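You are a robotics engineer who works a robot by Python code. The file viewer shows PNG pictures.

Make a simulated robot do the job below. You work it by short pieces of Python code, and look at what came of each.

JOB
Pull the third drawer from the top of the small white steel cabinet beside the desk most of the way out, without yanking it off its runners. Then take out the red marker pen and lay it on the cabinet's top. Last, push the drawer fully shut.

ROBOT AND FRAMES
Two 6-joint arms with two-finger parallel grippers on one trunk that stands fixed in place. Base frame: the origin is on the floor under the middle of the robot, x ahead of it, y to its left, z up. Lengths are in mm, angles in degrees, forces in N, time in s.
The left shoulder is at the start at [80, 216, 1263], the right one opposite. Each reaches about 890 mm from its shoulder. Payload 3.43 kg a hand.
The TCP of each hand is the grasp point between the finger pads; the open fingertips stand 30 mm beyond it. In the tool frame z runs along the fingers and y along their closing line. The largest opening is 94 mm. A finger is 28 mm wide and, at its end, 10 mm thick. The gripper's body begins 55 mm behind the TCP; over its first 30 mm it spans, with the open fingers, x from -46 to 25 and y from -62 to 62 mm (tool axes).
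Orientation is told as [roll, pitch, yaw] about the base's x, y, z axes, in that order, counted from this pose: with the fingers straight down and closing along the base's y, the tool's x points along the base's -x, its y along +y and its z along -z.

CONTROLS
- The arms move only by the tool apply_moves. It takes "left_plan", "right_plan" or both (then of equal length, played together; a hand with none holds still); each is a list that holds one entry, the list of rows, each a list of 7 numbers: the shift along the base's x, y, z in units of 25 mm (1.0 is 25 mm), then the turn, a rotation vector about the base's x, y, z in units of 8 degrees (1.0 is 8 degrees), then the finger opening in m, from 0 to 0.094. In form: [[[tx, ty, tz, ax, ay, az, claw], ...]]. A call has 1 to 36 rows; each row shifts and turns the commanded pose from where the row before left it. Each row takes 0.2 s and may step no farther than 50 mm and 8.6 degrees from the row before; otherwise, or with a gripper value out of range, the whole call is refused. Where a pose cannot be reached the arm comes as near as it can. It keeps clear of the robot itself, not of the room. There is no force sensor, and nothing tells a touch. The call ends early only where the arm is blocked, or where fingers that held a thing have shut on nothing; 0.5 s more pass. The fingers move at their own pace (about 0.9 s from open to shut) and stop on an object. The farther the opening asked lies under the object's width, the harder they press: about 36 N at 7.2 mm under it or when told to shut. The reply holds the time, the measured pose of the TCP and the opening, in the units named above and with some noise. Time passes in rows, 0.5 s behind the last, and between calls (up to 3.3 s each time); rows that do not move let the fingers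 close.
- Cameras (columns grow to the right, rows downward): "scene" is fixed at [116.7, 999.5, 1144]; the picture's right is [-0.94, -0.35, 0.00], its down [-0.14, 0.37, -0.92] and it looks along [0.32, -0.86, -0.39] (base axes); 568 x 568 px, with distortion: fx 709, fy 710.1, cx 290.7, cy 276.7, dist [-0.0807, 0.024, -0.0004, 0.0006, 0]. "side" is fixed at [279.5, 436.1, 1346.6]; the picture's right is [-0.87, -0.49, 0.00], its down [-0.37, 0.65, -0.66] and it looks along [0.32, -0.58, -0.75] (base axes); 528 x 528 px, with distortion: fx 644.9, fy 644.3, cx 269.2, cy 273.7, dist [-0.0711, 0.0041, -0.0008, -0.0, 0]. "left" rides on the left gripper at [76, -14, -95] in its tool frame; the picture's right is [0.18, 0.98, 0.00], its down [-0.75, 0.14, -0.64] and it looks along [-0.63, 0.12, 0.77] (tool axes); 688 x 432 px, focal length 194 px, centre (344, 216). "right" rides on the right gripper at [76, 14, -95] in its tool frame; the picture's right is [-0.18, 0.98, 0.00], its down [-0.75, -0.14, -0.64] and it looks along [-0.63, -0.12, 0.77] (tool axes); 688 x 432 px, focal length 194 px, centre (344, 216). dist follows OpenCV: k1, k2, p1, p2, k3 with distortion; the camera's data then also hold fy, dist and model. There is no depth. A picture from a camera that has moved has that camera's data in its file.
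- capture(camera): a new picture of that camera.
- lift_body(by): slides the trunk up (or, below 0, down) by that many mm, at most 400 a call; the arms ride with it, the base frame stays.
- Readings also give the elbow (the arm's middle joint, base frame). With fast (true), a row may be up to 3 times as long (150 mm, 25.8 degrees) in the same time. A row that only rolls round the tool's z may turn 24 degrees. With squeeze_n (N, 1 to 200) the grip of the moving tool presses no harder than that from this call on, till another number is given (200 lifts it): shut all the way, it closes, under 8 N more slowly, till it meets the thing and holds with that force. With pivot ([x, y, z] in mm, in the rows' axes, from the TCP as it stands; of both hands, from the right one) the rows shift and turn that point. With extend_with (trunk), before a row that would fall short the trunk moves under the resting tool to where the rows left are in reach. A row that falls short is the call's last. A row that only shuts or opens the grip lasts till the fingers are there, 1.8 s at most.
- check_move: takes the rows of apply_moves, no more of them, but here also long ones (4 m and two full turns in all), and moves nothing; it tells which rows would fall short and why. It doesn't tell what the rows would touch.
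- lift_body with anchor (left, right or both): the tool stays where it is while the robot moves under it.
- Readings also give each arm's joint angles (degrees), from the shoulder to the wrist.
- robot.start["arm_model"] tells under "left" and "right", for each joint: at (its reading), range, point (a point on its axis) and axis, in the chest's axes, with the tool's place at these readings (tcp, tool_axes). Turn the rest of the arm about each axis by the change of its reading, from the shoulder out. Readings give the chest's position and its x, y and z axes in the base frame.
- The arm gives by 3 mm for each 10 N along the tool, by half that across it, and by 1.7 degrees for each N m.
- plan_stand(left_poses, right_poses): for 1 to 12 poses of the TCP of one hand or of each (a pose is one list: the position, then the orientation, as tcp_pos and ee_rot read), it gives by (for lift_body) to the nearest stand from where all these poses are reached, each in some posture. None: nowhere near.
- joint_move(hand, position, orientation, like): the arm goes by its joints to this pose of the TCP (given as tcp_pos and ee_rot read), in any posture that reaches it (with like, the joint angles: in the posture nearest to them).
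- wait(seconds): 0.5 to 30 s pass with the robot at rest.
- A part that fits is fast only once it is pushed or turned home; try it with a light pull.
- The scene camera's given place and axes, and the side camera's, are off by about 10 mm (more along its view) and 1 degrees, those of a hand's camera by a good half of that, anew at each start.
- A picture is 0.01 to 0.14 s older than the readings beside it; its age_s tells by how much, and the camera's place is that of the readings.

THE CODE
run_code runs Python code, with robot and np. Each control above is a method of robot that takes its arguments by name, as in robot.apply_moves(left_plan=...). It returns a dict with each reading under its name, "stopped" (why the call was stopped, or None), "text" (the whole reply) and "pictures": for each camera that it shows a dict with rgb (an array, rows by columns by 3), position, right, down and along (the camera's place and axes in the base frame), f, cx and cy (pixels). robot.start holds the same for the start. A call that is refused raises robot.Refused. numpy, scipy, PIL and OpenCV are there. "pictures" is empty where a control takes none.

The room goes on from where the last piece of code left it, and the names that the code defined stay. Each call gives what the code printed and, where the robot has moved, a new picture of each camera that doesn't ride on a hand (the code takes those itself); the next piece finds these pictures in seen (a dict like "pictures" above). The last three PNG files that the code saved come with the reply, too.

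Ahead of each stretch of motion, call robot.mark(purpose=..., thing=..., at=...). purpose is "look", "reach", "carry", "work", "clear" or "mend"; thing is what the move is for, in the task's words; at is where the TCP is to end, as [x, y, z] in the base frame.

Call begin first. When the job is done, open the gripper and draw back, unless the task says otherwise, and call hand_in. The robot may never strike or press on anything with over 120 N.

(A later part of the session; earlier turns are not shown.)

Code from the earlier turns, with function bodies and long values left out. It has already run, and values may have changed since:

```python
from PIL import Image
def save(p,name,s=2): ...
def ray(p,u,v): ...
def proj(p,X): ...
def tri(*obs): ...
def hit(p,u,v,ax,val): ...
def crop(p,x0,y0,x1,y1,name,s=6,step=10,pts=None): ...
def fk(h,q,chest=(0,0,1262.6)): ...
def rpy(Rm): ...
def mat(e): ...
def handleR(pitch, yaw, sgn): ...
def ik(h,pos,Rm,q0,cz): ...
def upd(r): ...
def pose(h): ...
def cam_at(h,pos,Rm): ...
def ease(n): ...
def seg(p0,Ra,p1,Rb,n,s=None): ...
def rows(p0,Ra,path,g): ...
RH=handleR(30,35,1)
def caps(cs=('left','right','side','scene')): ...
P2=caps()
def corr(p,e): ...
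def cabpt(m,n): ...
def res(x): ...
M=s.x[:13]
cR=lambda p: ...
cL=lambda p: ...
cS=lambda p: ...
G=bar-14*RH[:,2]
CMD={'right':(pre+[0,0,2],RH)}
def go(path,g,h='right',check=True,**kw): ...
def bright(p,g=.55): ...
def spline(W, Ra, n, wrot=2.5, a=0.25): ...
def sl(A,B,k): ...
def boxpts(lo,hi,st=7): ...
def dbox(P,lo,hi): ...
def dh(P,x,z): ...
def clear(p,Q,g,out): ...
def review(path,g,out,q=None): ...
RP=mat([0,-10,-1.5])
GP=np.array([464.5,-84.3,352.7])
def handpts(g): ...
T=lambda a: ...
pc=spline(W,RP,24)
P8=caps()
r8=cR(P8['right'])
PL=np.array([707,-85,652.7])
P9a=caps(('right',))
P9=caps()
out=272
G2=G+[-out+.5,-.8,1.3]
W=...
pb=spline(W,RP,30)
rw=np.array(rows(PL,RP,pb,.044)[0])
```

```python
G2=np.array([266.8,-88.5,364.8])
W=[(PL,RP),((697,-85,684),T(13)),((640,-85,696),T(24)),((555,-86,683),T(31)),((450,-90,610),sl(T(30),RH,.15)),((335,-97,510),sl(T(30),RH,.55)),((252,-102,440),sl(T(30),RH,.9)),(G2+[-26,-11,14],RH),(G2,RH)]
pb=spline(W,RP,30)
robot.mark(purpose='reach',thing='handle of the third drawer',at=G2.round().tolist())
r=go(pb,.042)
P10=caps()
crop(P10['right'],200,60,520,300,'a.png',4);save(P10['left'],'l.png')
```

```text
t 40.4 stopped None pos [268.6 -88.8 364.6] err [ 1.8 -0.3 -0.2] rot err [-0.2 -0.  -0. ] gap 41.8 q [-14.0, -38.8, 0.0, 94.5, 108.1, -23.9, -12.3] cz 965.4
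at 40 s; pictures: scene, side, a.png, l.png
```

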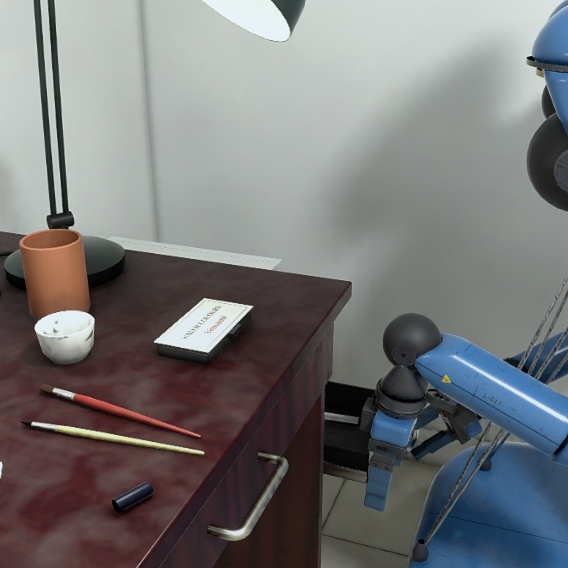

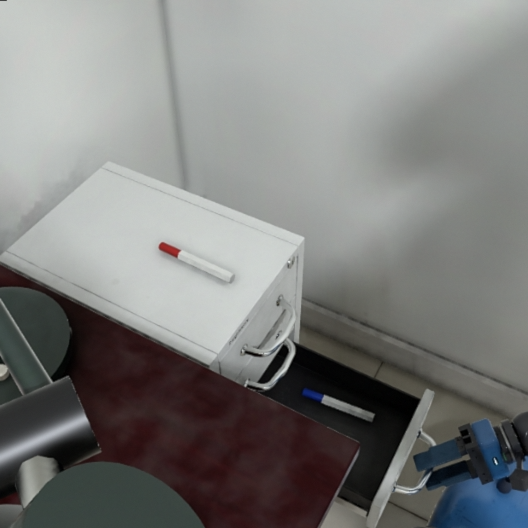

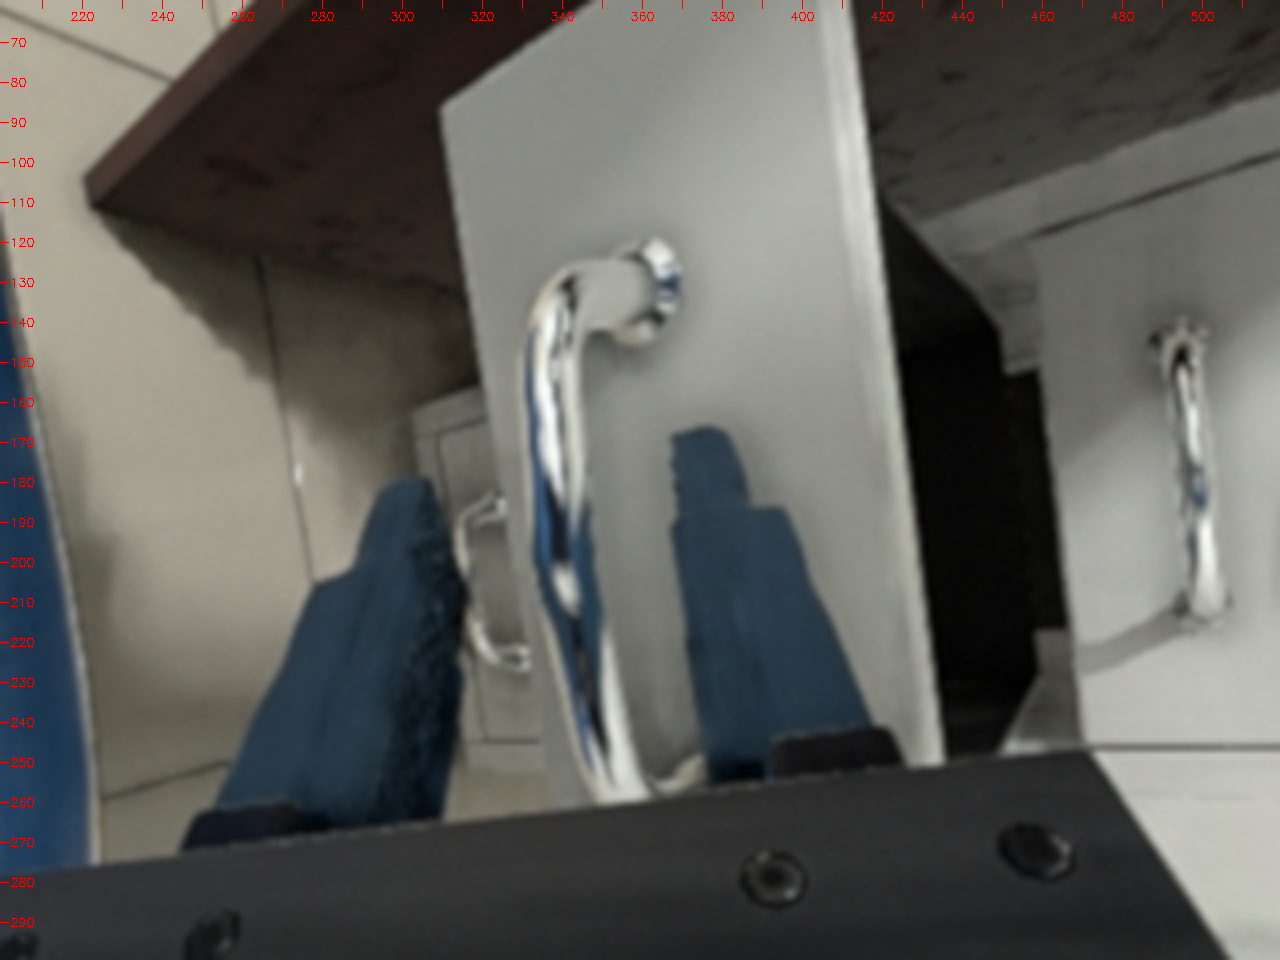

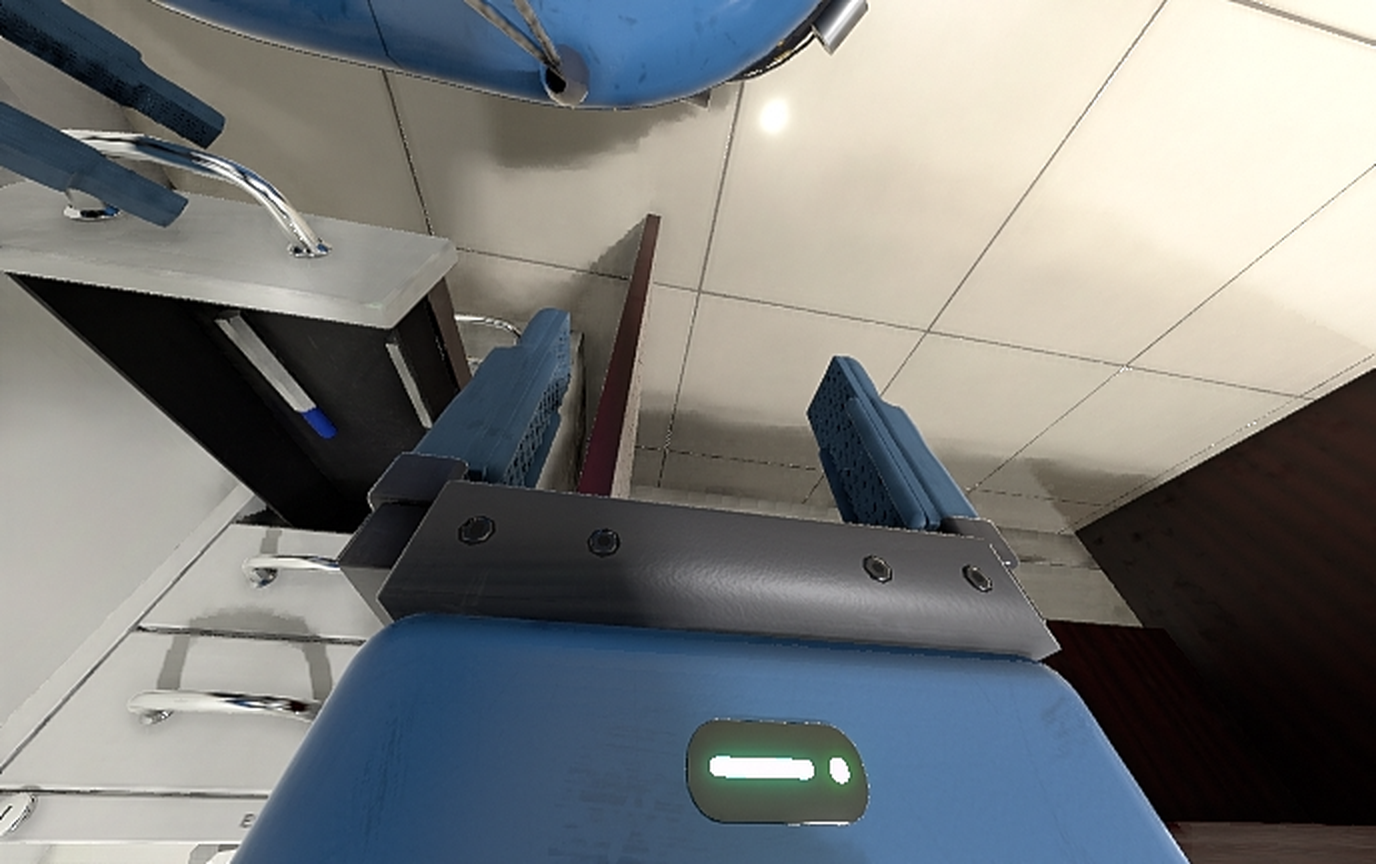

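```python
G3=np.array([544.0,-88.3,364.8])
robot.mark(purpose='work',thing='third drawer: push it shut',at=G3.round().tolist())
r=go([(G2,RH)],0.0,squeeze_n=28)
if 9<r['right_finger_gap']<17:
    r=go(seg(G2,RH,G3,RH,22),0.0)
P11=caps()
crop(P11['right'],200,60,520,300,'a.png',4);crop(P11['left'],40,140,290,340,'b.png',4)
```

```text
t 42.1 stopped None pos [267.9 -87.8 365.3] err [1.1 0.7 0.5] rot err [ 0.1 -0.2 -0.1] gap 12.0 q [-13.8, -38.7, 0.0, 94.4, 108.8, -24.2, -12.8] cz 965.5
t 46.6 stopped None pos [538.9 -88.8 366.3] err [-5.1 -0.5  1.5] rot err [ 0.4 -0.1  0.3] gap 12.0 q [-1.7, -0.4, 0.0, 68.2, 79.8, -34.5, 13.6] cz 965.1
at 47 s; pictures: scene, side, a.png, b.png
```

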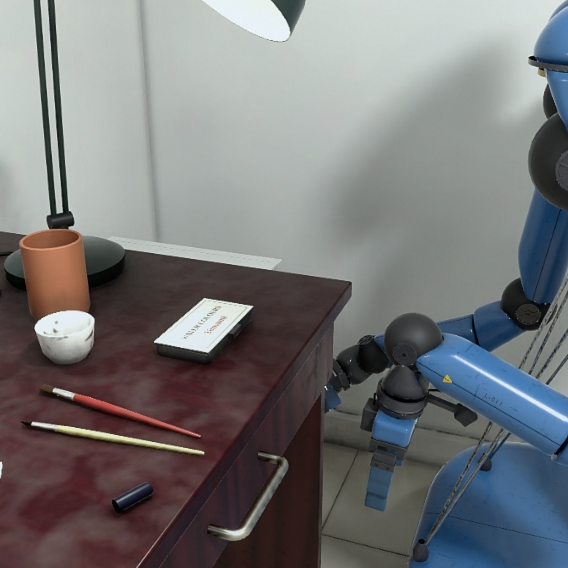

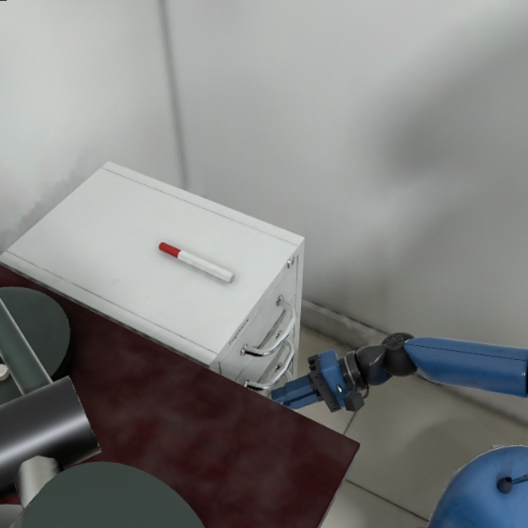

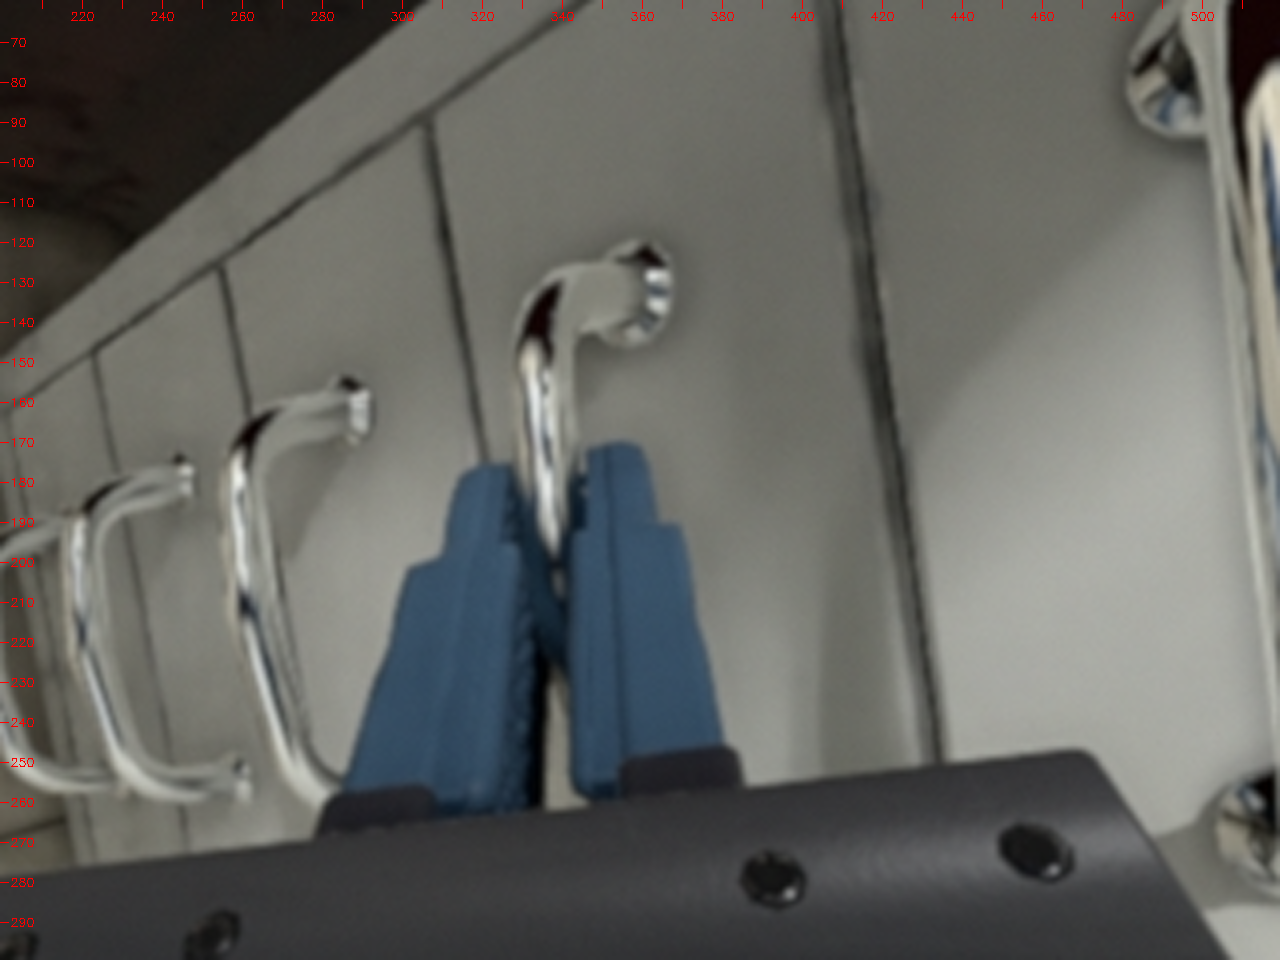

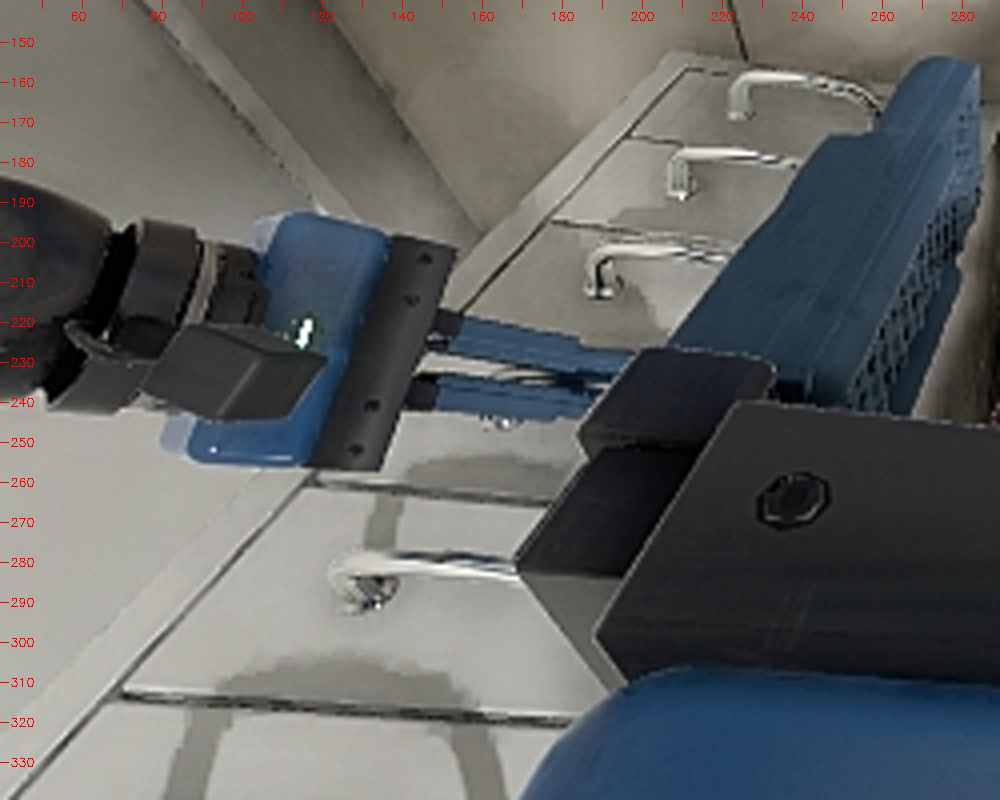

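```python
G4=G3+[-3,0,0];END=G4-110*RH[:,2]
robot.mark(purpose='clear',thing='handle of the third drawer',at=END.round().tolist())
r=go([(G4,RH),(G4,RH)],[0.0,.038])
if r['right_finger_gap']>34:
    r=go(seg(G4,RH,END,RH,8),[.038,.038,.038,.045,.055,.065,.07,.07])
P12=caps()
save(P12['right'],'r.png')
crop(P12['left'],40,140,290,340,'b.png',4);crop(P2['left'],40,140,290,340,'a.png',4)
Image.fromarray(np.hstack([np.array(Image.open('a.png')),np.array(Image.open('b.png'))])).save('b.png')
crop(P12['right'],200,10,520,270,'a.png',4,pts=proj(cR(P12['right']),np.array([cabpt(M,n) for n in['fL2','fL3','fL4','gL2','gL3','gL4']])))
```

```text
t 47.7 stopped None pos [541.7 -87.6 364.3] err [ 0.7  0.7 -0.5] rot err [0.  0.  0.2] gap 38.2 q [-1.8, 0.0, 0.0, 67.8, 79.2, -34.3, 14.0] cz 964.8
t 49.8 stopped None pos [ 464.  -150.9  409.7] err [ 1.   0.5 -0.2] rot err [-0.1 -0.   0.2] gap 70.1 q [12.5, -14.6, 0.0, 90.9, 69.7, -49.6, 20.7] cz 964.8
at 50 s; pictures: scene, side, r.png, b.png, a.png
```

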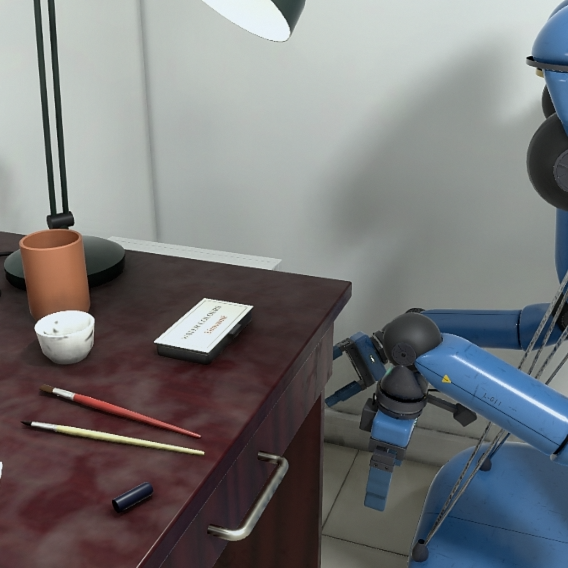

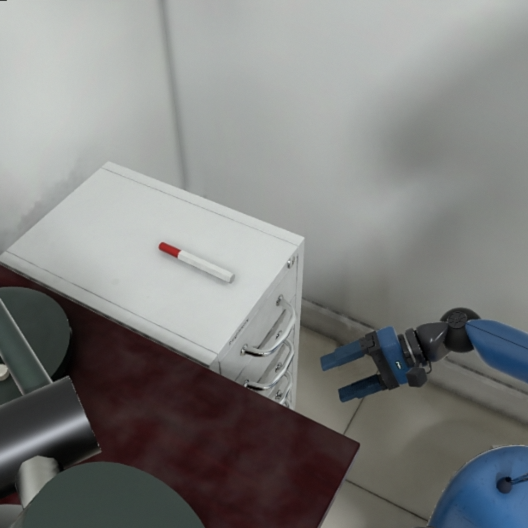

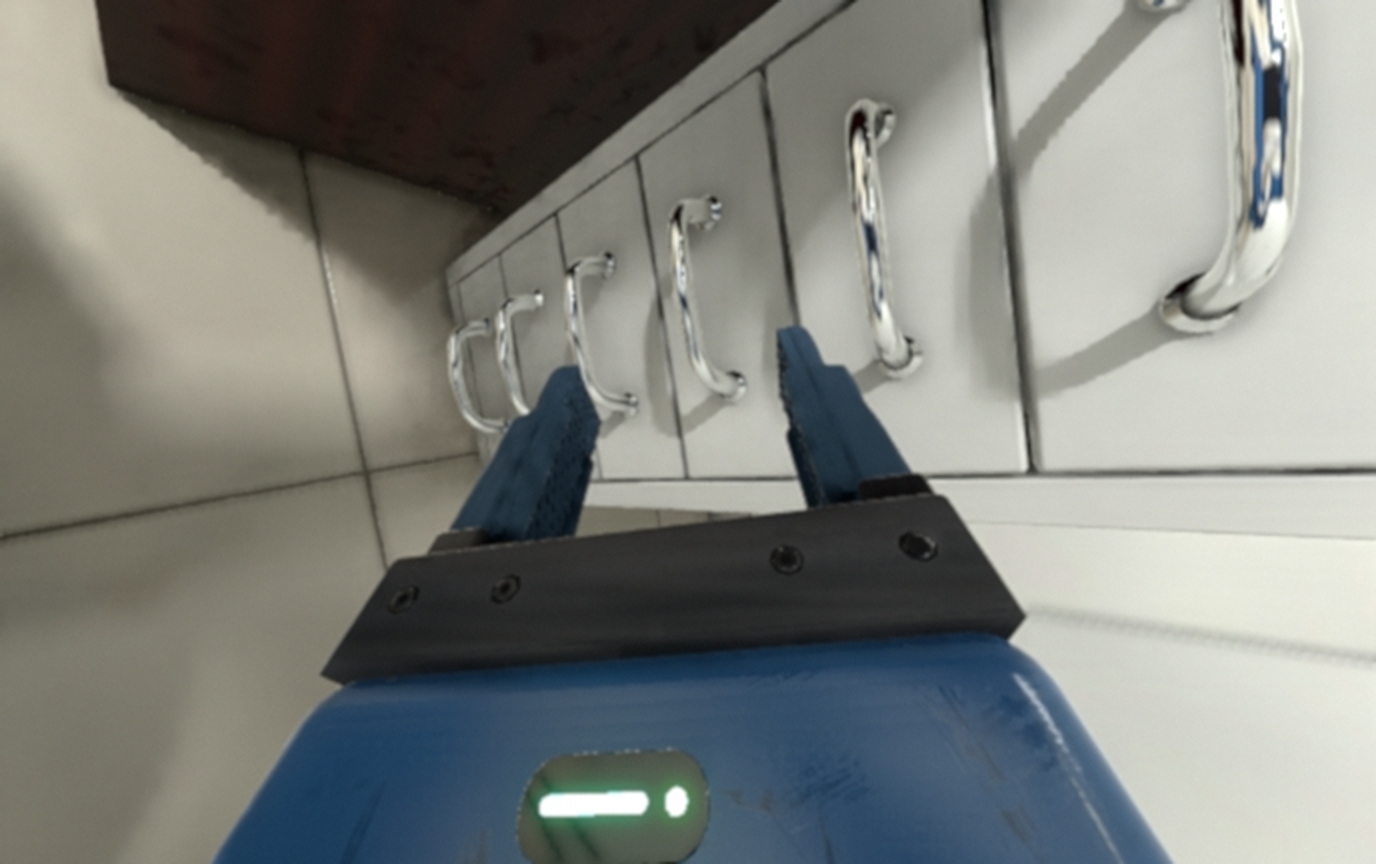

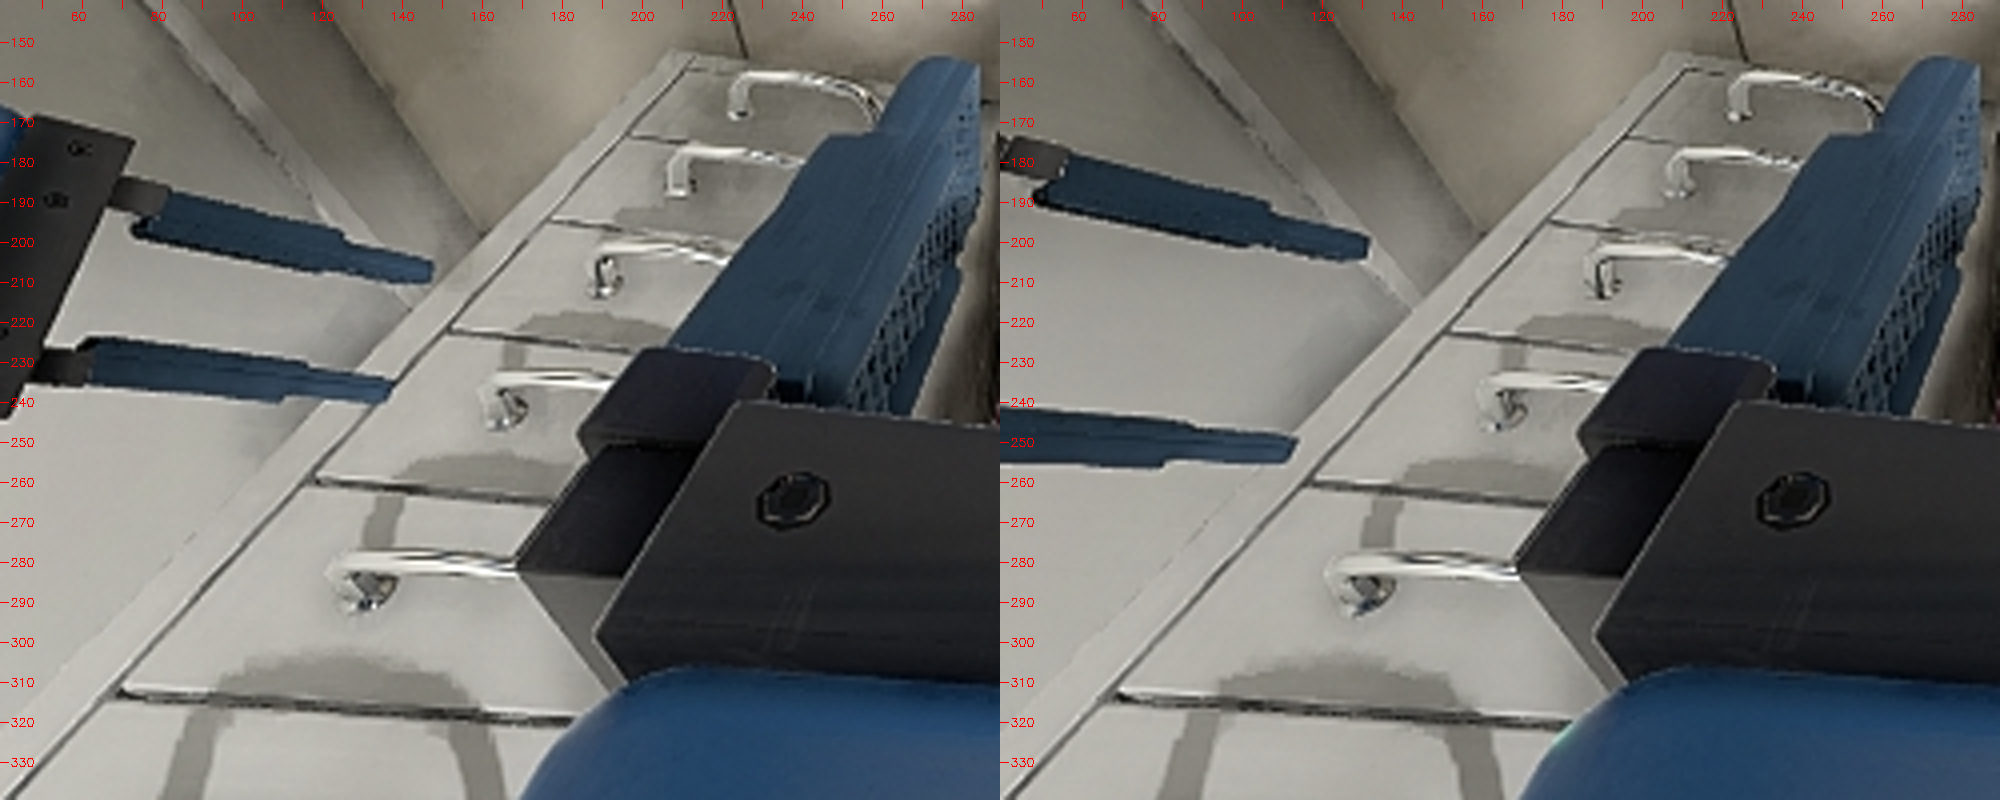

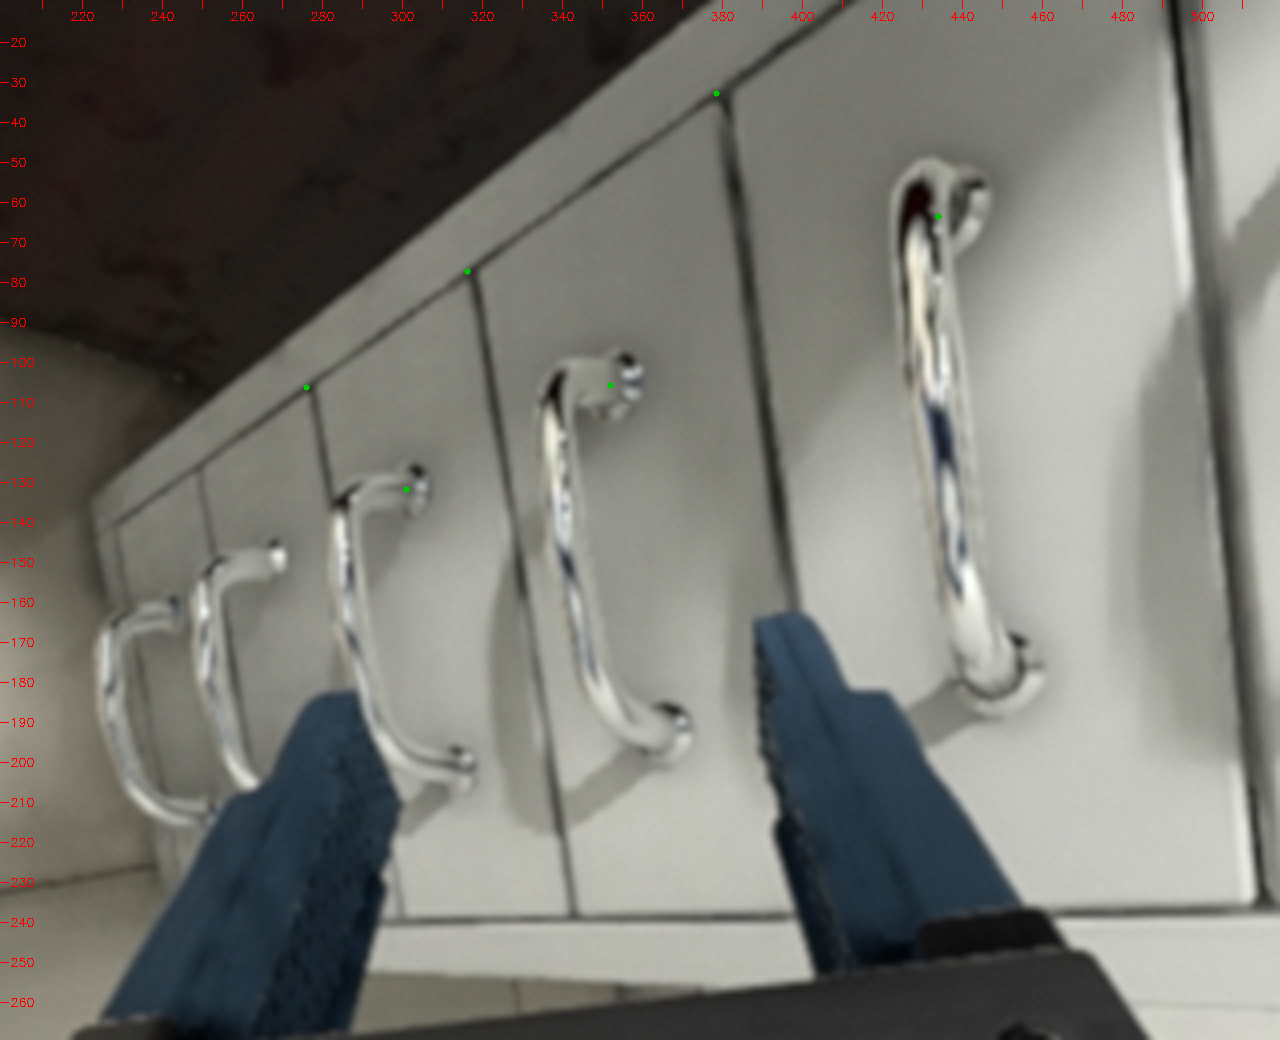

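Request:
hand_in()

```text
Handed in.
```

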